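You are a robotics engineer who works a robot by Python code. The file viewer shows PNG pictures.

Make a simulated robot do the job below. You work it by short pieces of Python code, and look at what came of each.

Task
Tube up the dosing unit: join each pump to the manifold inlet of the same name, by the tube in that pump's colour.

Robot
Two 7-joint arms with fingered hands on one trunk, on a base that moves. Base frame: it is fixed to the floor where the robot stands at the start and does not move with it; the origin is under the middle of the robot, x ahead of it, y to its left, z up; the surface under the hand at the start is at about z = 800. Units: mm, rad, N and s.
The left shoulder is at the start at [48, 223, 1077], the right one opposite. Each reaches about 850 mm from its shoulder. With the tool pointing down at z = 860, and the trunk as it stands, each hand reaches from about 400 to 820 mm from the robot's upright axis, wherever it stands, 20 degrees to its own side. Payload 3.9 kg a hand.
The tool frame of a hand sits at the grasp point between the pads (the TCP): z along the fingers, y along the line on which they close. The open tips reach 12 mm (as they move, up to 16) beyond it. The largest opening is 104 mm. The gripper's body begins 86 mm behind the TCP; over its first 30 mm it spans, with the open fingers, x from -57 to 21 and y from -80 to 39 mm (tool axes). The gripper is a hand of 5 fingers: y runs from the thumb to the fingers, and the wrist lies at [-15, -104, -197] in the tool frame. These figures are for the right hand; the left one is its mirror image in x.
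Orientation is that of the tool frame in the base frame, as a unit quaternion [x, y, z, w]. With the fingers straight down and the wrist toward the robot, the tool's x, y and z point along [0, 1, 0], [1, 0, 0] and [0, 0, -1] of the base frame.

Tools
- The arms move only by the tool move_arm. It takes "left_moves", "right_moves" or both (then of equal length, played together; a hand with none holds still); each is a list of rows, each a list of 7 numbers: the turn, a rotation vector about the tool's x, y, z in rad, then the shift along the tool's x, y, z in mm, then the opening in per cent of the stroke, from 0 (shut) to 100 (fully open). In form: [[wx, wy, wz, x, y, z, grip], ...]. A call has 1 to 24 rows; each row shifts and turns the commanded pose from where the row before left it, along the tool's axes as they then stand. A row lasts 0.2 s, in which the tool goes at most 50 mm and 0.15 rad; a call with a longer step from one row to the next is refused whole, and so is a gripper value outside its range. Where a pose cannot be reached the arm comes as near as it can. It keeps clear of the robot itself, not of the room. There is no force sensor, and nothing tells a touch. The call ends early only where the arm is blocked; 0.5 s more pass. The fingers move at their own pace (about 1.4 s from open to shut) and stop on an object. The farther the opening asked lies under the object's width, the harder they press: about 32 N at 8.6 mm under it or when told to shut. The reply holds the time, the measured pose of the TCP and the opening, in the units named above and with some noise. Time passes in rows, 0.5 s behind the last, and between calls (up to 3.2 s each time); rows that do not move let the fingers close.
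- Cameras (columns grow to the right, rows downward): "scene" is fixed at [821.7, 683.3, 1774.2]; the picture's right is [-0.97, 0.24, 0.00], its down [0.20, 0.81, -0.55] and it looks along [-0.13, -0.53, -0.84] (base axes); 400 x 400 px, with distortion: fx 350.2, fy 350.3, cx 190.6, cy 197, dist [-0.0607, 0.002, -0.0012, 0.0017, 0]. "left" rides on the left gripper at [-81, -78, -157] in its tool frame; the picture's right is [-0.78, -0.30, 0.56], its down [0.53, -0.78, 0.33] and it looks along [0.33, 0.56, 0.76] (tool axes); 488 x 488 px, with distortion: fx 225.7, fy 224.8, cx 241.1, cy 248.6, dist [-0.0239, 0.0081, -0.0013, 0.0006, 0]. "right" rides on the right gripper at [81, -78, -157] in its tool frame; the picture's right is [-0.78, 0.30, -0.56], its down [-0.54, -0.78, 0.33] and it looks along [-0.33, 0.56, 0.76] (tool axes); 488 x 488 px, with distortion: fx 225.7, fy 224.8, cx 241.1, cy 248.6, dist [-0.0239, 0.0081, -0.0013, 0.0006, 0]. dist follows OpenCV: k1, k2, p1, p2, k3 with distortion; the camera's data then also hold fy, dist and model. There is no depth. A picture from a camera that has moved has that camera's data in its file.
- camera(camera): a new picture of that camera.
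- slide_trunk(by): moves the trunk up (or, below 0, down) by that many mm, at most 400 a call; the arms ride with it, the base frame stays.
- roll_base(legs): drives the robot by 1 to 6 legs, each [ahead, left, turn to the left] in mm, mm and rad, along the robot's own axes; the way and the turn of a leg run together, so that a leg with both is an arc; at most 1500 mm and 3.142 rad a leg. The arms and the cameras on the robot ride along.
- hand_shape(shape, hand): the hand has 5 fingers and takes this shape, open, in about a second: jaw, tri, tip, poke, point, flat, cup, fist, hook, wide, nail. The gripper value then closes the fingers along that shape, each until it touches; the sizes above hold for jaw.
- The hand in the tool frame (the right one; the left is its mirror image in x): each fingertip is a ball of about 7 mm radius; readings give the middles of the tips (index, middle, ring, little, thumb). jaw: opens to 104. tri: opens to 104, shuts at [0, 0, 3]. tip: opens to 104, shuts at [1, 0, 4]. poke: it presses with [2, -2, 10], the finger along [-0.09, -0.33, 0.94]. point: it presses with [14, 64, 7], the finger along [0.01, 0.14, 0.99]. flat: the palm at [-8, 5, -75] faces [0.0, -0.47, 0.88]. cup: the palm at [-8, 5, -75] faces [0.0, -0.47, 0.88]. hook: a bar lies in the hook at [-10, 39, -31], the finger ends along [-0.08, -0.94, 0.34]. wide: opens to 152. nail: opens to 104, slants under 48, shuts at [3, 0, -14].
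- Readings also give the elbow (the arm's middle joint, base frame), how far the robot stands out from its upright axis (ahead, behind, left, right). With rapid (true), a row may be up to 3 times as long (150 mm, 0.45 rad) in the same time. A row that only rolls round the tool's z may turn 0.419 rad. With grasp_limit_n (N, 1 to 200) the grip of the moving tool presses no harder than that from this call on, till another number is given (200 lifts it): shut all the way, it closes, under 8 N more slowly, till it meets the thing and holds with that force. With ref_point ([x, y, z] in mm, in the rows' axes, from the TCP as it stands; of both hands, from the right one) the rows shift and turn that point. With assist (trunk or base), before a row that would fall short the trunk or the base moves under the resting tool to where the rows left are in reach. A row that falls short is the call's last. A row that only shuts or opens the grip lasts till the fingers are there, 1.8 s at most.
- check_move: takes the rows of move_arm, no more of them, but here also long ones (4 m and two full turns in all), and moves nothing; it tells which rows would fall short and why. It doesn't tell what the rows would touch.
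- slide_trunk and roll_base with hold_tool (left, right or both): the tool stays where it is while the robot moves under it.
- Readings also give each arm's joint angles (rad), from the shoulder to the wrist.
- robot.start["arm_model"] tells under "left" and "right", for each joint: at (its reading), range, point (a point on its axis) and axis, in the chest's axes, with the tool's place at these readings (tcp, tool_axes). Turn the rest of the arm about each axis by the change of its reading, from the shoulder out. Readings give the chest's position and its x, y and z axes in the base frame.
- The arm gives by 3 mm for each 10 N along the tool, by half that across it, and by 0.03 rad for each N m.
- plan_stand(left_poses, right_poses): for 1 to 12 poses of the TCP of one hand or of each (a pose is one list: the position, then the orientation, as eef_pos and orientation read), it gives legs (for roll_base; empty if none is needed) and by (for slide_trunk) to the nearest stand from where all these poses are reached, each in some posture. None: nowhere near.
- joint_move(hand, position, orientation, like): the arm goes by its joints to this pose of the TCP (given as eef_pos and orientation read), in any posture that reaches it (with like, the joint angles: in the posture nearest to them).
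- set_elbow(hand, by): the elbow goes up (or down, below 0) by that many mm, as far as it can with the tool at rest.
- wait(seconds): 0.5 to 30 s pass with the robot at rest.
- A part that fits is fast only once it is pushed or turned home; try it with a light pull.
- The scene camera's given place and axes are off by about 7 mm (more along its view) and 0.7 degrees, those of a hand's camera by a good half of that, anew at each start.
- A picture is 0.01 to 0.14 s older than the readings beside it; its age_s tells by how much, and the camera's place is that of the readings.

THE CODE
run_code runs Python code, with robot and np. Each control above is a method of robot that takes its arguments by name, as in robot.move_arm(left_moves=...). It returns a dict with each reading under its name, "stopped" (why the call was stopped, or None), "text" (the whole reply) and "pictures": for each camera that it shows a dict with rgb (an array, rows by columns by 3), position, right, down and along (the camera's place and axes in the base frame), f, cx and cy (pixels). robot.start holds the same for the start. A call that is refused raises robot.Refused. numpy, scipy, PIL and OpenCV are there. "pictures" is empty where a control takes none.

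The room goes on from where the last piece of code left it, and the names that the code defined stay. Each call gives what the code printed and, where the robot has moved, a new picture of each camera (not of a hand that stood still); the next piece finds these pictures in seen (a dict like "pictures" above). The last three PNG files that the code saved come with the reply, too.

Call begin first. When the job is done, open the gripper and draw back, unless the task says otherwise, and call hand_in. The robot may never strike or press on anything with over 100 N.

Request:
begin()

```text
The code runs in /workdir/runs/start0.
time_s: 0.0
left_eef_pos: [529.4, 296.7, 1172.0]
left_orientation: [0.708, 0.707, -0.001, -0.001]
left_grip_width: 103.6
left_shape: jaw
left_fingertips: [[-6.1, 58.3, 3.0], [11.7, 58.7, 4.3], [28.5, 59.3, -0.6], [43.0, 56.3, -19.0], [-0.5, -59.2, 2.2]]
left_joint angles: [1.833, 0.737, -0.707, 1.529, 1.129, -2.012, 0.524]
left_elbow: [298.4, 433.5, 1123.5]
right_eef_pos: [567.8, -192.4, 1167.4]
right_orientation: [0.707, 0.707, 0.0, 0.0]
right_grip_width: 103.9
right_shape: jaw
right_fingertips: [[4.7, 58.0, 3.4], [-11.4, 59.6, 4.1], [-28.3, 58.9, -0.3], [-43.1, 57.5, -18.8], [0.4, -59.1, 1.6]]
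right_joint angles: [2.002, 0.576, -1.054, 1.417, -1.918, 1.829, -2.424]
right_elbow: [318.9, -383.2, 1169.9]
trunk travel left (down, up): [-198.0, 193.0]
robot x, y, heading: [1.4, -0.4, -0.001]
stands out: [645.0, 415.0, 514.0, 466.0]
chest position: [10.7, 0.5, 1080.8]
chest axes: [[0.9907, -0.0001, -0.1358], [0.0, 1.0, -0.0004], [0.1358, 0.0004, 0.9907]]
at 0 s; pictures: scene, right, left
```

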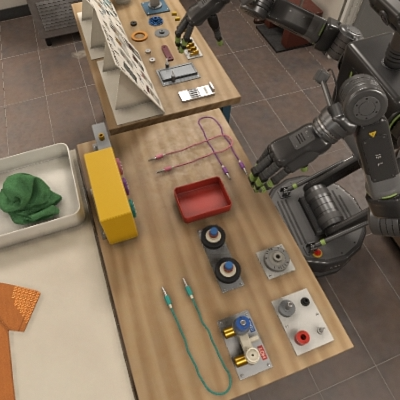

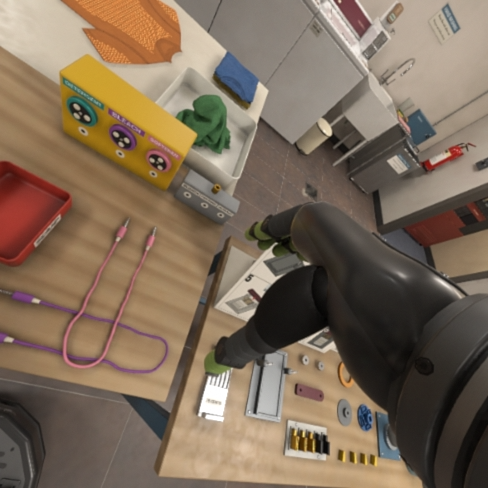

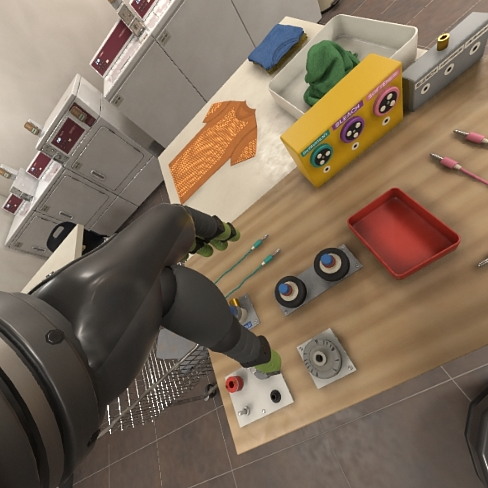

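```python
from PIL import Image
import cv2, os, json
print(robot.start.keys())
print(robot.start['arm_model'])
P=robot.start['pictures']
for k,v in P.items():
    print(k,{a:b for a,b in v.items() if a!='rgb'})
    Image.fromarray(v['rgb']).resize((1400,1400),Image.LANCZOS).save(f'{k}_big.png')
print(os.listdir('.'))
print([m for m in dir(robot) if not m.startswith('_')])
```

```text
dict_keys(['stopped', 'text', 'time_s', 'left_eef_pos', 'left_orientation', 'left_grip_width', 'left_shape', 'left_fingertips', 'left_joint angles', 'left_elbow', 'right_eef_pos', 'right_orientation', 'right_grip_width', 'right_shape', 'right_fingertips', 'right_joint angles', 'right_elbow', 'trunk travel left (down, up)', 'robot x, y, heading', 'stands out', 'chest position', 'chest axes', 'pictures', 'arm_model'])
{'left': {'at': [1.8326, 0.7367, -0.70721, 1.52856, 1.12975, -2.01271, 0.52395], 'range': [[-1.15192, 2.96706], [-0.40143, 2.56563], [-2.56563, 2.56563], [0.03491, 2.51327], [-2.86234, 2.86234], [-2.00713, 2.00713], [-3.00197, 3.00197]], 'point': [[37.5, 153.1, 0.5], [37.5, 222.6, 0.5], [107.8, 288.6, 19.5], [276.2, 433.1, 80.9], [314.7, 403.1, 166.8], [366.8, 310.0, 342.6], [405.6, 310.0, 303.6]], 'axis': [[0.0001, -1.0, -0.0004], [-0.261, -0.0004, 0.9653], [-0.7149, -0.6719, -0.1936], [0.6627, -0.5628, -0.494], [-0.253, 0.4526, -0.855], [-0.3545, -0.8657, -0.3534], [-0.7056, -0.0004, 0.7087]], 'slides': [False, False, False, False, False, False, False], 'tcp': [497.2, 295.1, 161.5], 'tool_axes': [[-0.0001, 1.0, 0.0005], [0.9906, 0.0, 0.137], [0.137, 0.0005, -0.9906]]}, 'right': {'at': [2.00277, 0.57683, -1.054, 1.41668, -1.91812, 1.82858, -2.42339], 'range': [[-1.15192, 2.96706], [-0.40143, 2.56563], [-2.56563, 2.56563], [0.03491, 2.51327], [-2.86234, 2.86234], [-2.00713, 2.00713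], [-3.00197, 3.00197]], 'point': [[37.5, -154.0, 0.3], [37.5, -223.5, 0.3], [112.3, -277.1, 34.9], [291.1, -387.6, 128.7], [338.0, -339.1, 200.9], [407.2, -208.3, 343.6], [446.0, -208.3, 304.6]], 'axis': [[0.0001, -1.0, -0.0004], [0.4206, 0.0004, -0.9072], [0.7605, -0.5455, 0.3524], [-0.6101, -0.4144, 0.6753], [0.3365, 0.6361, 0.6944], [-0.4669, 0.7531, -0.4636], [0.705, 0.0005, -0.7092]], 'slides': [False, False, False, False, False, False, False], 'tcp': [537.5, -193.2, 162.5], 'tool_axes': [[-0.0003, 1.0, 0.0004], [0.9907, 0.0002, 0.1363], [0.1363, 0.0004, -0.9907]]}}
scene {'position': array([ 821.7,  683.3, 1774.2]), 'right': array([-0.9703,  0.2417,  0.    ]), 'down': array([ 0.2025,  0.8128, -0.5462]), 'along': array([-0.132 , -0.53  , -0.8376]), 'f': 350.2, 'cx': 190.6, 'cy': 197.0, 'fy': 350.3, 'dist': array([-0.0607,  0.002 , -0.0012,  0.0017,  0.    ]), 'model': 'radial', 'age_s': 0.111}
right {'position': array([ 490.9, -109.8, 1324.3]), 'right': array([ 0.2972, -0.7759,  0.5565]), 'down': array([-0.7776, -0.5349, -0.3305]), 'along': array([ 0.5541, -0.3345, -0.7623]), 'f': 225.7, 'cx': 241.1, 'cy': 248.6, 'fy': 224.8, 'dist': array([-0.0239,  0.0081, -0.0013,  0.0006,  0.    ]), 'model': 'radial', 'age_s': 0.117}
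left {'position': array([ 451.5,  215.9, 1328.4]), 'right': array([-0.2968, -0.7764, -0.556 ]), 'down': array([-0.7778,  0.5343, -0.3309]), 'along': array([ 0.554 ,  0.3343, -0.7625]), 'f': 225.7, 'cx': 241.1, 'cy': 248.6, 'fy': 224.8, 'dist': array([-0.0239,  0.0081, -0.0013,  0.0006,  0.    ]), 'model': 'radial', 'age_s': 0.124}
['now.json', '.link', '.new', 'left_big.png', '.mark', '.shown', 'printed.txt', 'scene_big.png', 'pics', 'right_big.png']
['Refused', 'start']
at 0 s; pictures: scene_big.png, right_big.png, left_big.png
```

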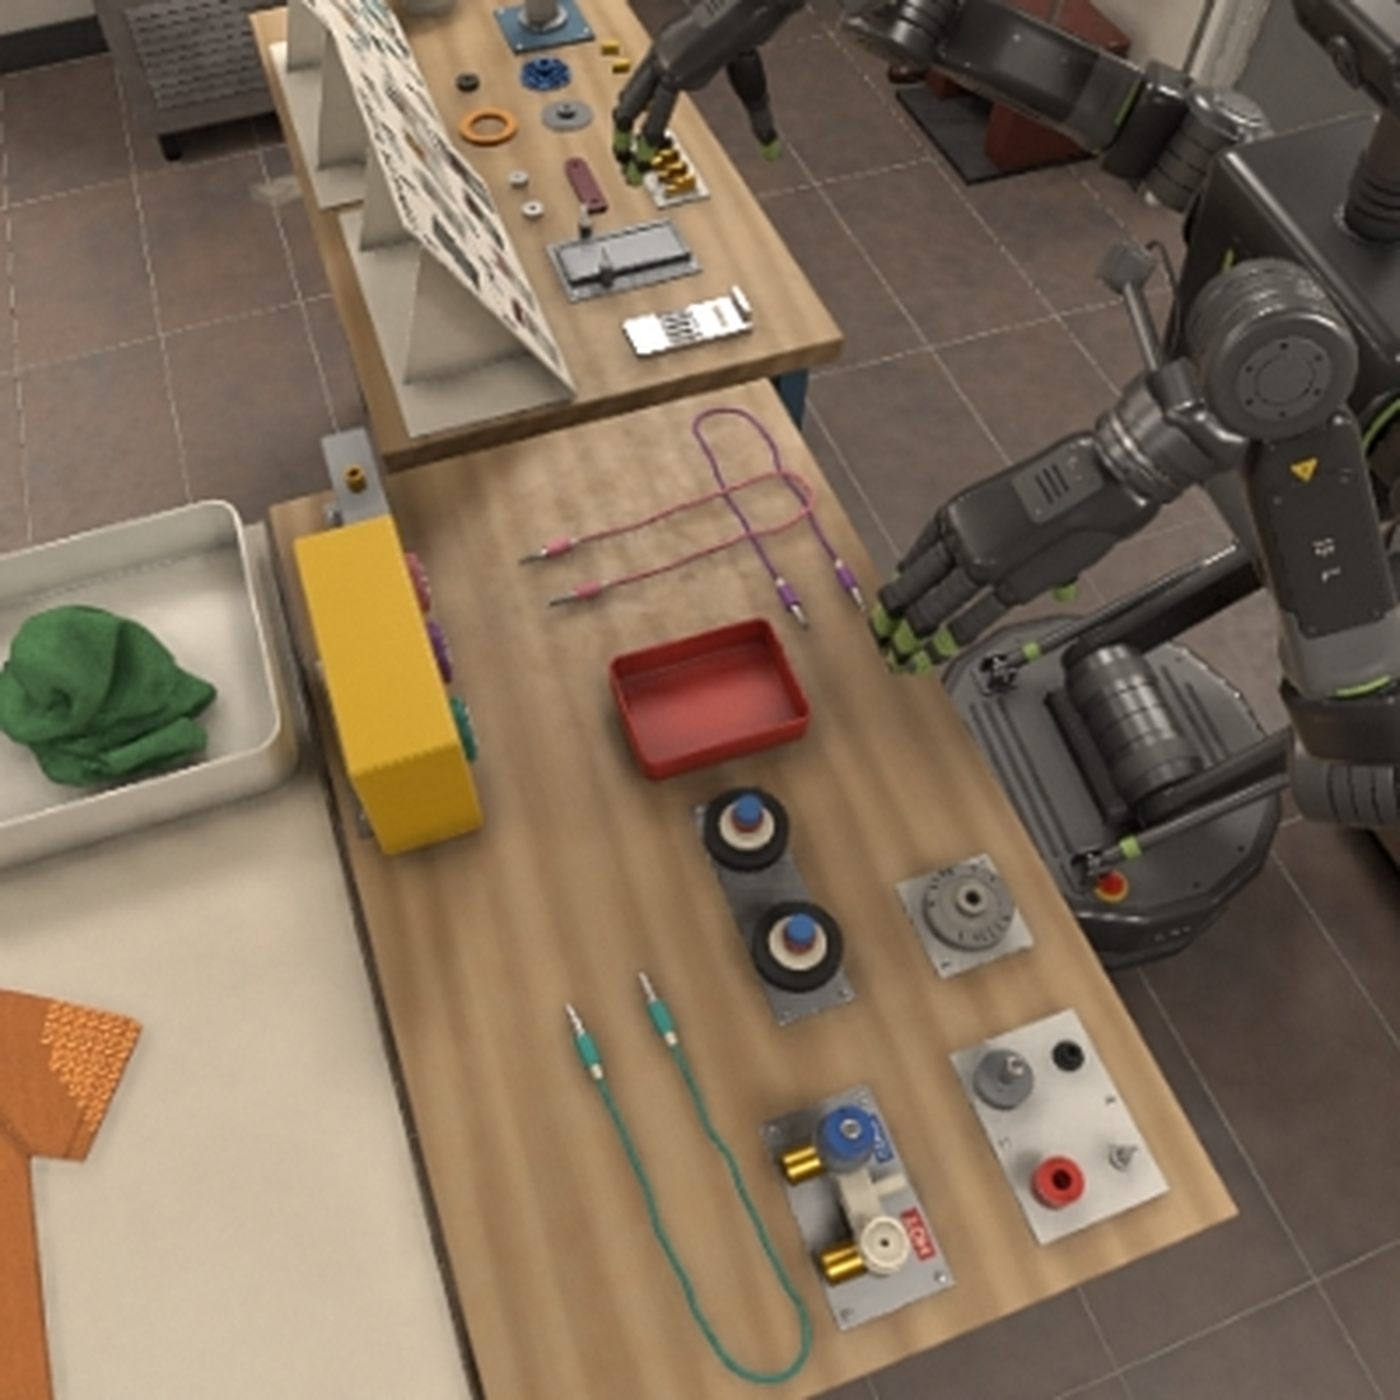

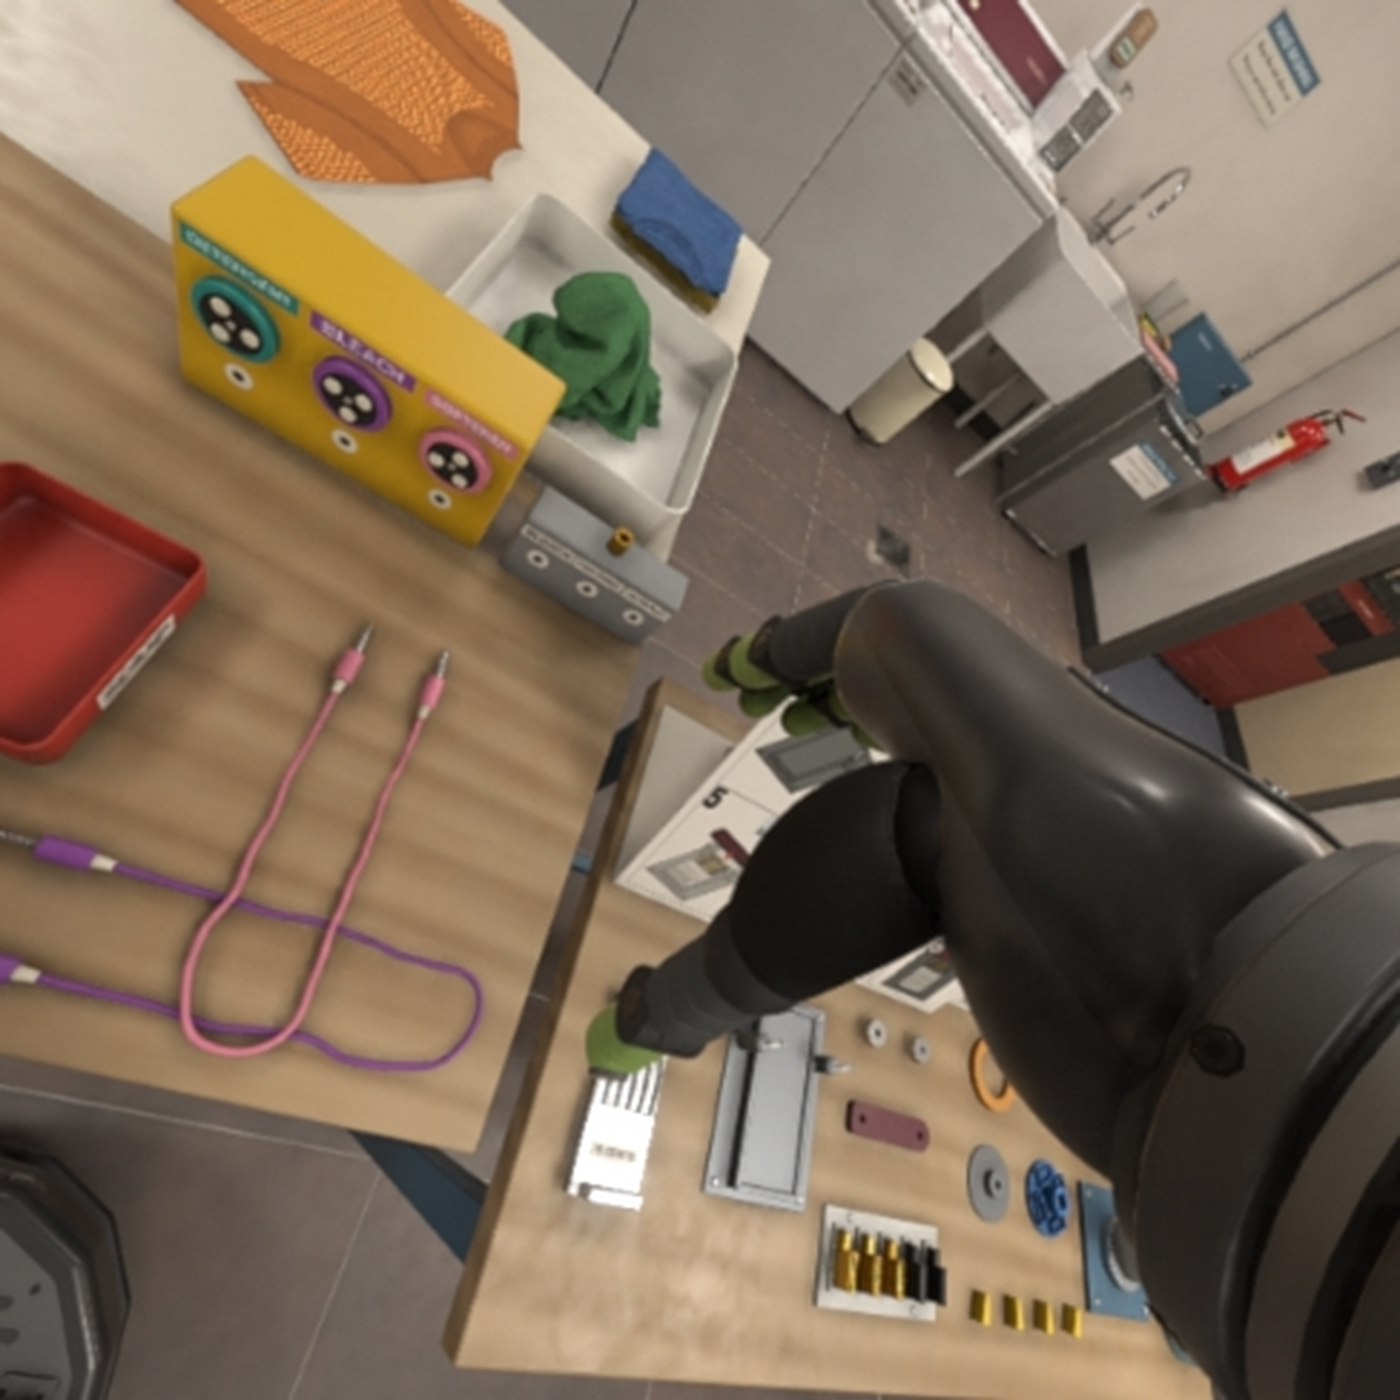

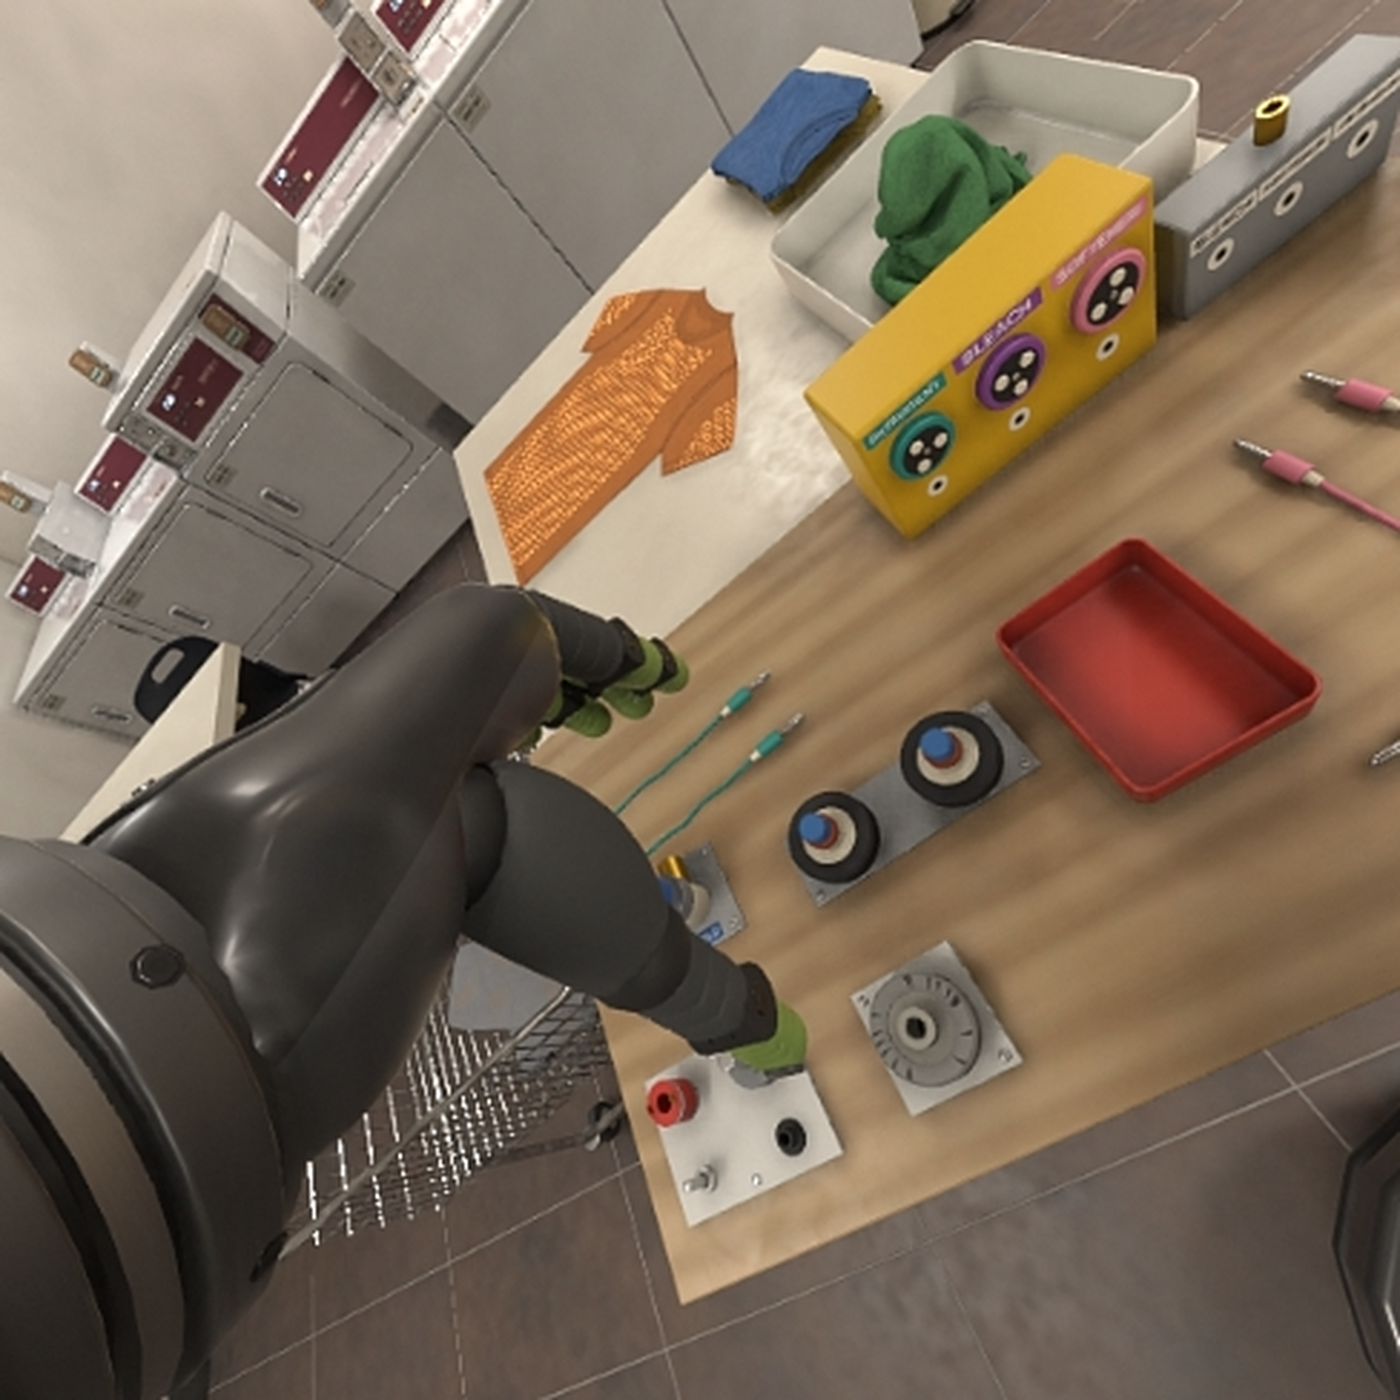

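```python
from scipy.spatial.transform import Rotation as Rot
from scipy.optimize import least_squares
np.set_printoptions(precision=3,suppress=True,linewidth=160)
def camK(c): return np.array([[c['f'],0,c['cx']],[0,c['fy'],c['cy']],[0,0,1.]])
def camR(c):
    R=np.array([c['right'],c['down'],c['along']],float)
    u,s,vt=np.linalg.svd(R); return u@vt
def ray(c,uv):
    p=cv2.undistortPoints(np.array([[uv]],float),camK(c),np.array(c['dist']))[0,0]
    d=camR(c).T@np.array([p[0],p[1],1.]); return np.array(c['position'],float),d/np.linalg.norm(d)
def proj(c,P):
    P=np.atleast_2d(np.array(P,float))
    Q=(P-c['position'])@camR(c).T
    uv,_=cv2.projectPoints(Q,np.zeros(3),np.zeros(3),camK(c),np.array(c['dist']))
    return uv[:,0] if len(P)>1 else uv[0,0]
def onz(c,uv,z):
    o,d=ray(c,uv); return o+d*(z-o[2])/d[2]
def tri(obs):
    A=np.zeros((3,3));b=np.zeros(3);rs=[]
    for c,uv in obs:
        o,d=ray(c,uv);M=np.eye(3)-np.outer(d,d);A+=M;b+=M@o;rs.append((o,M))
    p=np.linalg.solve(A,b)
    return p,[round(float(np.linalg.norm(M@(p-o))),1) for o,M in rs]
def crop(c,x0,y0,x1,y1,name,size=1000,marks=None,grid=True):
    from PIL import ImageDraw
    im=Image.fromarray(c['rgb']).crop((x0,y0,x1,y1)); s=size/max(x1-x0,y1-y0)
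    im=im.resize((int((x1-x0)*s),int((y1-y0)*s)),Image.BICUBIC)
    d=ImageDraw.Draw(im)
    if grid:
        st=10 if max(x1-x0,y1-y0)<=160 else (20 if max(x1-x0,y1-y0)<=300 else 50)
        for x in range((x0//st+1)*st,x1,st):
            X=(x-x0+.5)*s; d.line([X,0,X,8],fill='yellow'); d.text((X+2,8),str(x),fill='yellow')
        for y in range((y0//st+1)*st,y1,st):
            Y=(y-y0+.5)*s; d.line([0,Y,8,Y],fill='yellow'); d.text((10,Y-5),str(y),fill='yellow')
    if marks is not None:
        for m in np.atleast_2d(marks):
            X=(m[0]-x0+.5)*s;Y=(m[1]-y0+.5)*s
            d.line([X-6,Y,X+6,Y],fill='cyan');d.line([X,Y-6,X,Y+6],fill='cyan')
    im.save(name); return s
S0=robot.start['pictures']
def b(u,v,n=488): return ((u+.5)*n/1400-.5,(v+.5)*n/1400-.5)
L,R,S=S0['left'],S0['right'],S0['scene']
for n,l,r in [('det',(937,485),(238,377)),('ble',(1019,418),(344,440)),('sof',(1107,347),(440,498)),('m1',(1219,254),(538,559)),('m2',(1288,199),(587,589)),('m3',(1362,139),(632,617)),
  ('pinktip1',(1235,443),(371,625)),('pinktip2',(1302,376),(446,650)),('pinkb1',(1287,466),(348,665)),('pinkb2',(1366,395),(433,690)),('boxTL',(852,432),(173,210)),('boxTR',(1154,177),(530,455)),('boxBR',(1156,341),(476,545))]:
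    print(n,*tri([(L,b(*l)),(R,b(*r))]))
for n,u in [('pink1',(585,592)),('pink2',(557,547)),('pur1',(787,595)),('pur2',(848,578)),('teal1',(588,1053)),('teal2',(662,1020)),('tealloop',(770,1380)),('tabc',(1238,1215)),('tabc2',(768,380)),('tabc3',(270,505)),('tray',(610,660)),('tray',(765,620)),('tray',(808,715)),('tray',(652,778))]:
    print(n,onz(S,b(*u,400),805))
crop(L,400,10,488,110,'a.png');crop(R,165,160,245,230,'b.png')
```

```text
det [854.155 131.678 849.725] [0.2, 0.2]
ble [860.704  51.784 851.806] [1.2, 1.2]
sof [869.55  -28.36  850.099] [2.1, 2.1]
m1 [ 878.143 -121.442  850.249] [1.7, 1.7]
m2 [ 881.613 -172.088  851.048] [2.4, 2.4]
m3 [ 884.176 -221.325  852.914] [2.6, 2.6]
pinktip1 [752.63  -44.474 812.371] [2.2, 2.2]
pinktip2 [ 768.25  -101.651  814.892] [2.3, 2.3]
pinkb1 [712.299 -49.949 815.097] [1.8, 1.8]
pinkb2 [ 729.142 -111.183  814.96 ] [3.7, 3.7]
boxTL [852.258 170.552 956.669] [2.9, 2.9]
boxTR [875.486 -72.449 951.25 ] [0.2, 0.2]
boxBR [875.82  -70.704 814.647] [3.5, 3.5]
pink1 [721.215 -64.058 805.   ]
pink2 [ 737.158 -127.892  805.   ]
pur1 [526.939 -11.739 805.   ]
pur2 [461.068 -17.535 805.   ]
teal1 [814.348 388.538 805.   ]
teal2 [750.697 376.497 805.   ]
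tealloop [739.834 647.589 805.   ]
tabc [367.624 630.826 805.   ]
tabc2 [ 457.561 -311.141  805.   ]
tabc3 [1021.393 -259.113  805.   ]
tray [714.795  22.321 805.   ]
tray [556.942  12.592 805.   ]
tray [549.158 127.718 805.   ]
tray [706.001 157.682 805.   ]
at 0 s; pictures: a.png, b.png
```

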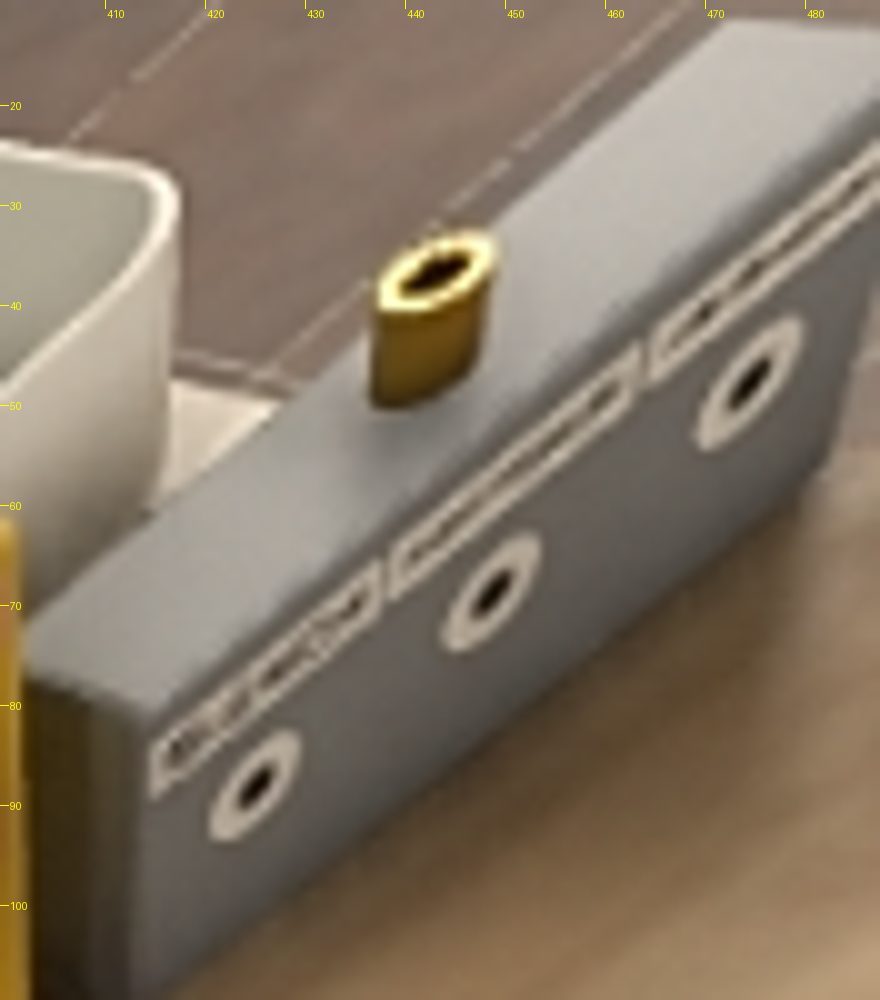

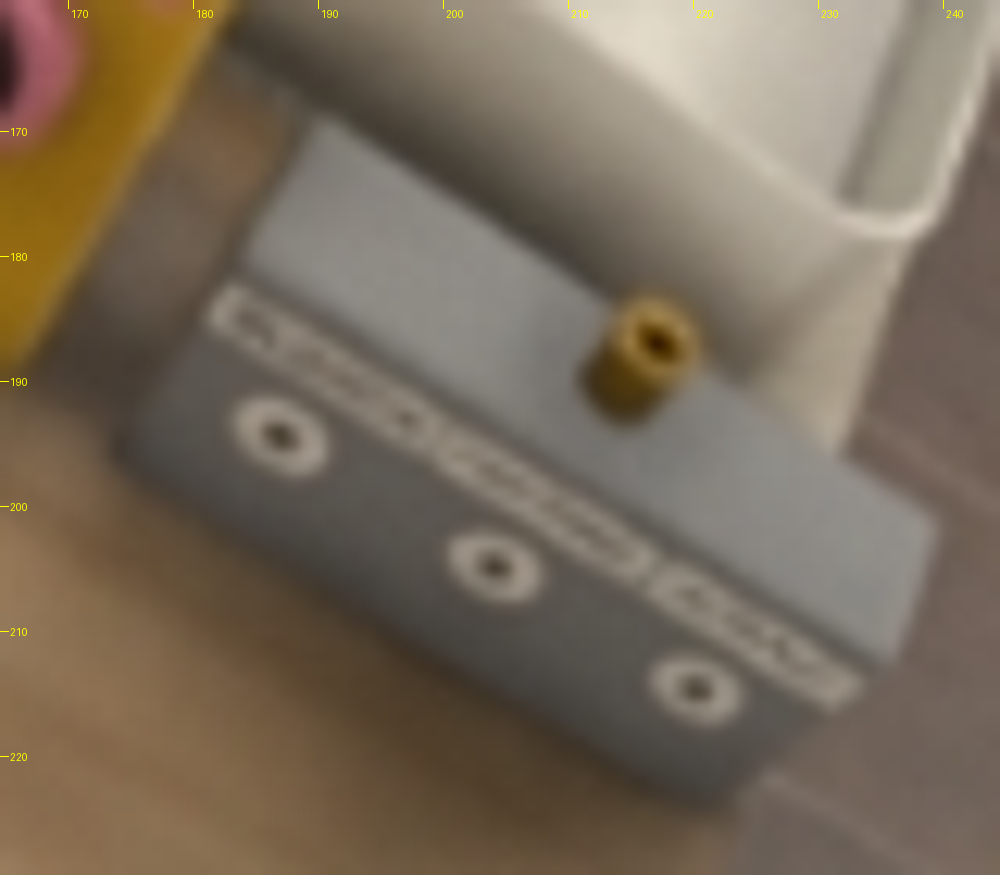

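```python
ST=dict(robot.start)
GR={'left':100,'right':100}
def upd(r):
    for k,v in r.items():
        if k not in('pictures',): ST[k]=v
    if r.get('stopped'): print('STOPPED:',r['stopped'])
    return r
def pose(h): return np.array(ST[h+'_eef_pos'],float),Rot.from_quat(ST[h+'_orientation']).as_matrix()
def grip(h,g,n=1,**kw):
    GR[h]=g
    return upd(robot.move_arm(**{h+'_moves':[[0,0,0,0,0,0,g]]*n},**kw))
for sh in ['tri','tip','nail']:
    r=upd(robot.hand_shape(shape=sh,hand='right'))
    print(sh,r['right_grip_width'],r['right_fingertips'])
    for g in [40,25,13,0]:
        r=grip('right',g); print('  ',g,r['right_grip_width'],r['right_fingertips'])
        if g==13:
            c=robot.camera(camera='right')['pictures']['right']; crop(c,150,190,350,390,f'sh_{sh}.png',700)
print(r['text'])
```

```text
tri 102.0 [[8.0, 58.0, 3.3], [-9.4, 59.1, 4.0], [-25.8, -6.7, -49.7], [-36.6, -8.5, -55.1], [0.4, -59.1, 1.6]]
   40 40.6 [[8.9, 27.4, 4.1], [-9.4, 28.1, 3.4], [-25.9, -6.7, -54.3], [-36.8, -8.7, -61.5], [-0.3, -28.6, 3.2]]
   25 24.3 [[7.1, 20.5, 3.6], [-8.6, 19.3, 4.1], [-25.9, -6.7, -54.3], [-36.2, -7.8, -62.0], [0.7, -19.4, 2.8]]
   13 11.9 [[7.7, 10.5, 3.2], [-9.1, 8.8, 2.8], [-25.1, -7.4, -58.0], [-36.4, -7.6, -64.4], [0.4, -3.9, -0.1]]
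   0 0.0 [[9.5, 3.4, 4.2], [-9.1, 3.7, 3.5], [-24.3, -7.2, -55.9], [-37.0, -7.8, -61.8], [-0.5, -3.2, 1.9]]
tip 91.4 [[2.7, 55.3, 4.0], [-9.8, -4.9, -43.7], [-24.0, -7.7, -55.5], [-35.9, -8.3, -61.9], [1.5, -55.2, 3.2]]
   40 39.5 [[0.8, 26.7, 4.0], [-9.3, -4.0, -47.1], [-25.4, -7.0, -54.9], [-35.9, -8.3, -61.9], [0.2, -28.1, 2.8]]
   25 26.8 [[0.8, 20.2, 3.8], [-9.3, -4.0, -47.1], [-25.4, -7.0, -54.9], [-36.5, -7.6, -61.5], [-0.6, -20.9, 2.5]]
   13 11.9 [[1.6, 12.2, 4.4], [-9.3, -4.0, -47.1], [-25.0, -6.6, -56.3], [-35.8, -7.8, -63.0], [-0.2, -12.9, 1.9]]
   0 0.1 [[3.0, 3.2, 4.2], [-8.8, -3.9, -49.0], [-24.7, -6.8, -56.9], [-35.8, -8.1, -63.9], [-1.3, -4.3, 3.2]]
nail 94.3 [[0.4, 52.4, 3.5], [-9.0, -4.1, -47.3], [-24.7, -6.8, -55.8], [-36.1, -7.9, -62.0], [-0.9, -52.6, 3.1]]
   40 41.7 [[1.2, 27.4, -13.6], [-9.0, -4.1, -47.3], [-24.9, -6.8, -55.8], [-36.1, -7.9, -62.0], [1.2, -28.0, -14.5]]
   25 25.2 [[1.9, 19.2, -13.9], [-9.0, -4.1, -47.3], [-24.9, -6.8, -55.8], [-36.1, -7.9, -62.0], [2.1, -20.7, -14.7]]
   13 13.0 [[3.6, 12.7, -13.6], [-9.0, -4.1, -47.3], [-25.3, -6.3, -56.0], [-36.1, -7.9, -62.0], [2.2, -14.4, -15.4]]
   0 0.0 [[3.6, 3.1, -14.5], [-9.3, -4.3, -48.1], [-25.3, -6.3, -56.0], [-36.3, -7.5, -62.6], [1.1, -6.2, -15.1]]
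time_s: 18.9
left_eef_pos: [529.4, 296.5, 1171.8]
left_orientation: [0.708, 0.707, -0.001, -0.001]
left_grip_width: 103.6
left_shape: jaw
left_fingertips: [[-6.1, 58.3, 3.0], [11.7, 58.7, 4.3], [28.5, 59.3, -0.6], [43.0, 56.3, -19.0], [-0.5, -59.2, 2.2]]
left_joint angles: [1.833, 0.737, -0.707, 1.529, 1.129, -2.012, 0.524]
left_elbow: [296.0, 434.0, 1120.6]
right_eef_pos: [567.2, -192.7, 1168.6]
right_orientation: [0.707, 0.707, -0.001, 0.0]
right_grip_width: 0.0
right_shape: nail
right_fingertips: [[3.6, 3.1, -14.5], [-9.3, -4.3, -48.1], [-25.3, -6.3, -56.0], [-36.3, -7.5, -62.6], [1.1, -6.2, -15.1]]
right_joint angles: [2.005, 0.578, -1.052, 1.417, -1.916, 1.833, -2.424]
right_elbow: [318.9, -383.2, 1169.9]
right joints allow a turn about the tool's z of: [1.571, -0.524]
trunk travel left (down, up): [-198.0, 193.0]
robot x, y, heading: [1.4, -0.4, -0.001]
stands out: [616.0, 415.0, 514.0, 467.0]
chest position: [10.6, 0.4, 1080.8]
chest axes: [[0.9907, -0.0001, -0.1358], [0.0, 1.0, -0.0004], [0.1358, 0.0004, 0.9907]]
at 19 s; pictures: scene, right, sh_tri.png, sh_tip.png, sh_nail.png
```

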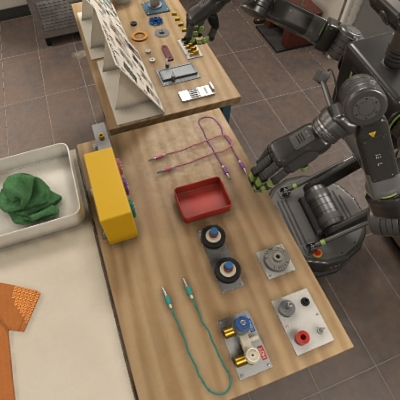

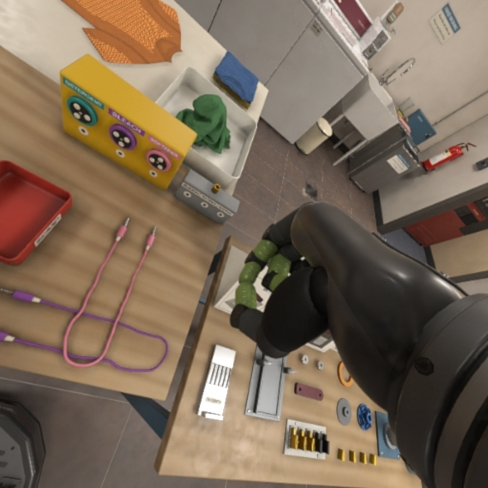

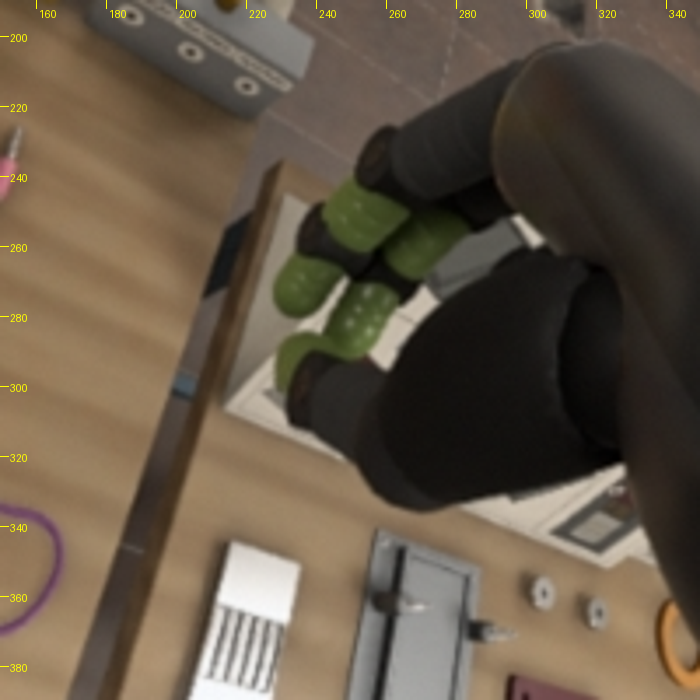

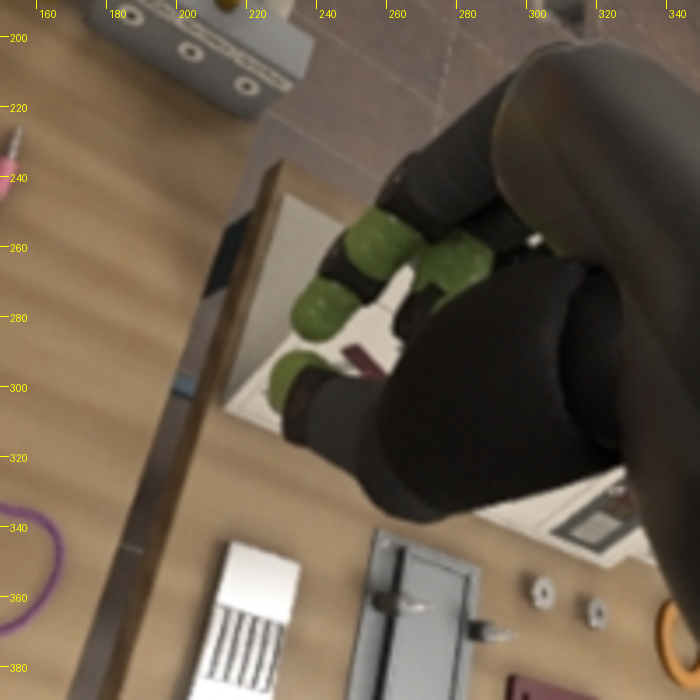

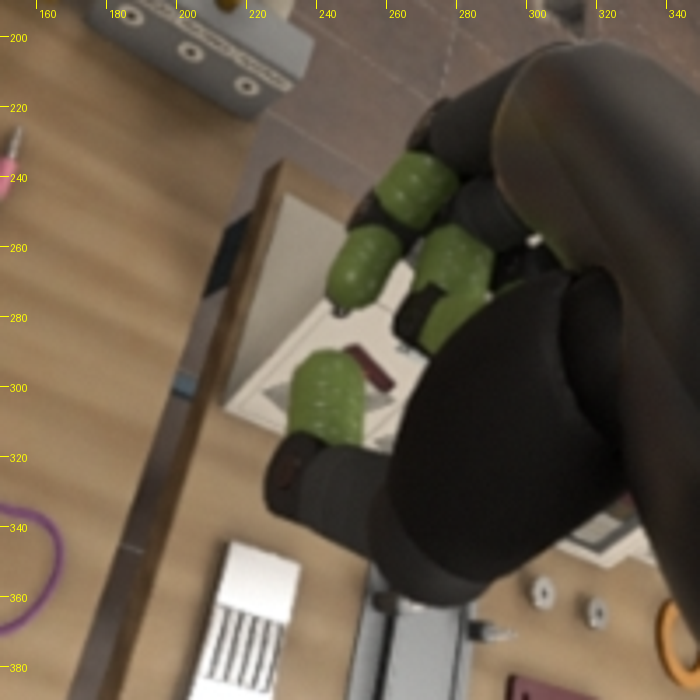

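```python
def Rz(a): return Rot.from_euler('z',a,degrees=True).as_matrix()
def Ry(a): return Rot.from_euler('y',a,degrees=True).as_matrix()
def Rx(a): return Rot.from_euler('x',a,degrees=True).as_matrix()
def ori(h,az,tilt=0,roll=0):
    # plug along +X, then: tilt (wrist back), roll about plug axis (+ = wrist toward finger side), azimuth
    if h=='right':
        R0=np.array([[1,0,0],[0,-1,0],[0,0,-1.]]).T
        return Rz(az)@Rx(roll)@Ry(-tilt)@R0
    else:
        R0=np.array([[-1,0,0],[0,1,0],[0,0,-1.]]).T
        return Rz(az)@Rx(-roll)@Ry(-tilt)@R0
def quat(R): return Rot.from_matrix(R).as_quat().tolist()
def rows_to(p0,R0,p1,R1,g,step=30,astep=0.1,nmin=1):
    rv=Rot.from_matrix(R0.T@R1).as_rotvec(); d=np.array(p1,float)-p0
    n=max(nmin,int(np.ceil(np.linalg.norm(d)/step)),int(np.ceil(np.linalg.norm(rv)/astep)))
    rows=[];R=R0.copy();dR=Rot.from_rotvec(rv/n).as_matrix()
    for i in range(n):
        rows.append([*(rv/n).tolist(),*(R.T@d/n).tolist(),g]); R=R@dR
    return rows
def move(h,p=None,R=None,g=None,step=30,astep=0.1,nmin=1,quiet=False,**kw):
    p0,R0=pose(h)
    if p is None:p=p0
    if R is None:R=R0
    if g is not None:GR[h]=g
    rows=rows_to(p0,R0,p,R,GR[h],step,astep,nmin)
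    for i in range(0,len(rows),24):
        r=upd(robot.move_arm(**{h+'_moves':rows[i:i+24]},**kw))
        if r['stopped']:break
    p1,R1=pose(h)
    if not quiet: print(h,'at',p1,'err',p1-p,'ang',round(np.degrees(Rot.from_matrix(R.T@R1).magnitude()),2),'grip',ST[h+'_grip_width'])
    return r
def check(h,p,R):
    p0,R0=pose(h)
    r=robot.check_move(**{h+'_moves':rows_to(p0,R0,p,R,GR[h],200,0.6)})
    return r['text']
for t in [15,30,45]:
  for ro in [0,25]:
    r=robot.plan_stand(right_poses=[[855,-28,850]+quat(ori('right',5,t,ro)),[870,-221,850]+quat(ori('right',5,t,ro)),[715,-50,808]+quat(ori('right',10,t,0))])
    print(t,ro,r['text'][:300])
print(check('right',[780,-150,920],ori('right',5,45,0)))
for u in [(945,680),(1115,965),(1285,810),(1050,620)]: print(onz(S,b(*u,400),200))
```

```text
15 0 legs: [[300.0, 75.0, 0.0]]
by: 0.0
15 25 legs: [[225.0, 75.0, 0.0]]
by: -100.0
30 0 legs: [[225.0, 150.0, 0.0]]
by: 0.0
30 25 legs: [[225.0, 75.0, 0.0]]
by: 0.0
45 0 legs: [[150.0, 75.0, 0.0]]
by: -100.0
45 25 legs: [[150.0, 75.0, 0.0]]
by: -100.0
every row is in reach
right fingertips at the last pose, as now bent (base frame): [[773.0, -153.0, 933.0], [740.0, -149.0, 948.0], [722.0, -148.0, 942.0], [710.0, -148.0, 939.0], [770.0, -143.0, 932.0]]
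[ 154.093 -228.553  200.   ]
[ 95.814 262.202 200.   ]
[-249.819  107.479  200.   ]
[ -51.675 -296.046  200.   ]
at 19 s; pictures: scene
```

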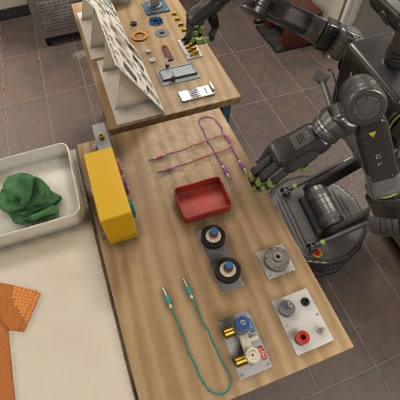

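```python
print('sign corner',*tri([(S,b(575,397,400)),(R,b(615,880))]))
print('tab2 corner',*tri([(S,b(842,337,400)),(R,b(457,1364))]))
print('tab1 corner',*tri([(S,b(768,380,400)),(R,b(475,1152))]))
print('tab1 corner L',*tri([(S,b(1238,1215,400)),(L,b(683,1303))]))
upd(robot.hand_shape(shape='tri',hand='right'));GR['right']=100
r=move('right',[700,-150,1050],ori('right',5,45,0),g=40)
print(r['text'])
r=move('right',[780,-170,920],ori('right',5,45,0))
print(r['text'])
```

```text
sign corner [ 673.511 -326.339  810.731] [4.8, 4.8]
tab2 corner [ 358.117 -338.736  824.064] [3.8, 3.8]
tab1 corner [ 457.785 -301.273  813.004] [3.2, 3.2]
tab1 corner L [369.655 630.648 807.133] [1.0, 1.0]
right at [ 699.6 -150.2 1050. ] err [-0.4 -0.2  0. ] ang 0.09 grip 41.9
time_s: 23.8
left_eef_pos: [529.5, 297.1, 1171.6]
left_orientation: [0.708, 0.707, -0.001, 0.0]
left_grip_width: 103.6
left_shape: jaw
left_fingertips: [[-6.1, 58.3, 3.0], [11.7, 58.7, 4.3], [28.5, 59.3, -0.6], [43.0, 56.3, -19.0], [-0.5, -59.2, 2.2]]
left_joint angles: [1.829, 0.738, -0.707, 1.531, 1.131, -2.012, 0.525]
left_elbow: [296.6, 432.9, 1125.1]
right_eef_pos: [699.6, -150.2, 1050.0]
right_orientation: [0.923, 0.04, 0.383, -0.017]
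right_grip_width: 41.9
right_shape: tri
right_fingertips: [[8.7, 26.9, 4.4], [-9.1, 27.7, 3.0], [-24.7, -6.8, -55.0], [-36.9, -7.9, -62.4], [-0.7, -28.5, 3.1]]
right_joint angles: [1.915, 0.305, -1.578, 1.3, -2.372, 1.765, -0.538]
right_elbow: [358.4, -304.4, 1143.2]
right joints allow a turn about the tool's z of: [4.363, -2.793]
trunk travel left (down, up): [-198.0, 193.0]
robot x, y, heading: [1.4, -0.4, -0.001]
stands out: [722.0, 414.0, 515.0, 368.0]
chest position: [11.6, 1.4, 1082.5]
chest axes: [[0.9909, -0.0002, -0.1349], [0.0, 1.0, -0.0009], [0.1349, 0.0009, 0.9909]]
right at [ 779.  -168.5  920.1] err [-1.   1.5  0.1] ang 0.18 grip 41.9
time_s: 25.5
left_eef_pos: [529.0, 297.1, 1171.9]
left_orientation: [0.708, 0.707, -0.001, 0.0]
left_grip_width: 103.6
left_shape: jaw
left_fingertips: [[-6.1, 58.3, 3.0], [11.7, 58.7, 4.3], [28.5, 59.3, -0.6], [43.0, 56.3, -19.0], [-0.5, -59.2, 2.2]]
left_joint angles: [1.829, 0.738, -0.707, 1.532, 1.131, -2.012, 0.527]
left_elbow: [296.6, 432.9, 1125.1]
right_eef_pos: [779.0, -168.5, 920.1]
right_orientation: [0.923, 0.041, 0.383, -0.018]
right_grip_width: 41.9
right_shape: tri
right_fingertips: [[8.7, 26.9, 4.4], [-9.1, 27.7, 3.0], [-24.7, -6.8, -55.0], [-36.9, -7.9, -62.4], [-0.7, -28.5, 3.1]]
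right_joint angles: [1.7, 0.168, -1.676, 0.869, -2.484, 1.405, -0.553]
right_elbow: [374.6, -259.1, 1072.0]
right joints allow a turn about the tool's z of: [0.524, -1.047]
trunk travel left (down, up): [-198.0, 193.0]
robot x, y, heading: [1.4, -0.4, -0.001]
stands out: [803.0, 414.0, 515.0, 328.0]
chest position: [11.6, 1.5, 1082.5]
chest axes: [[0.9909, -0.0002, -0.1349], [0.0, 1.0, -0.0011], [0.1349, 0.001, 0.9909]]
at 26 s; pictures: scene, right
```

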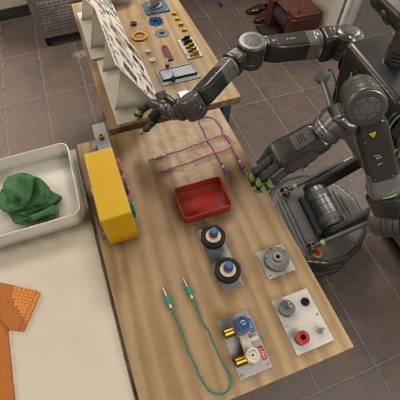

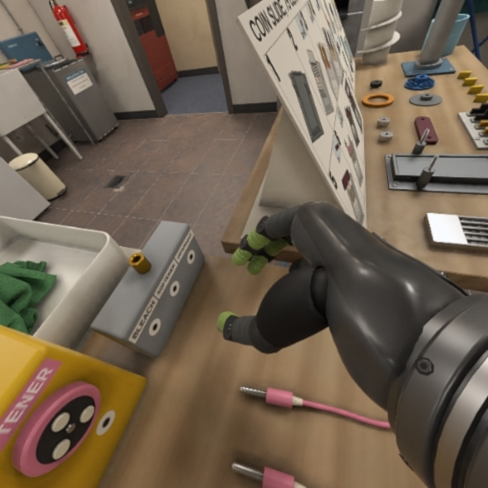

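```python
c1=seen['right']
crop(c1,110,220,230,360,'a.png');crop(c1,220,370,320,488,'b.png');crop(c1,0,340,150,488,'c.png')
```

```text
at 26 s; pictures: a.png, b.png, c.png
```

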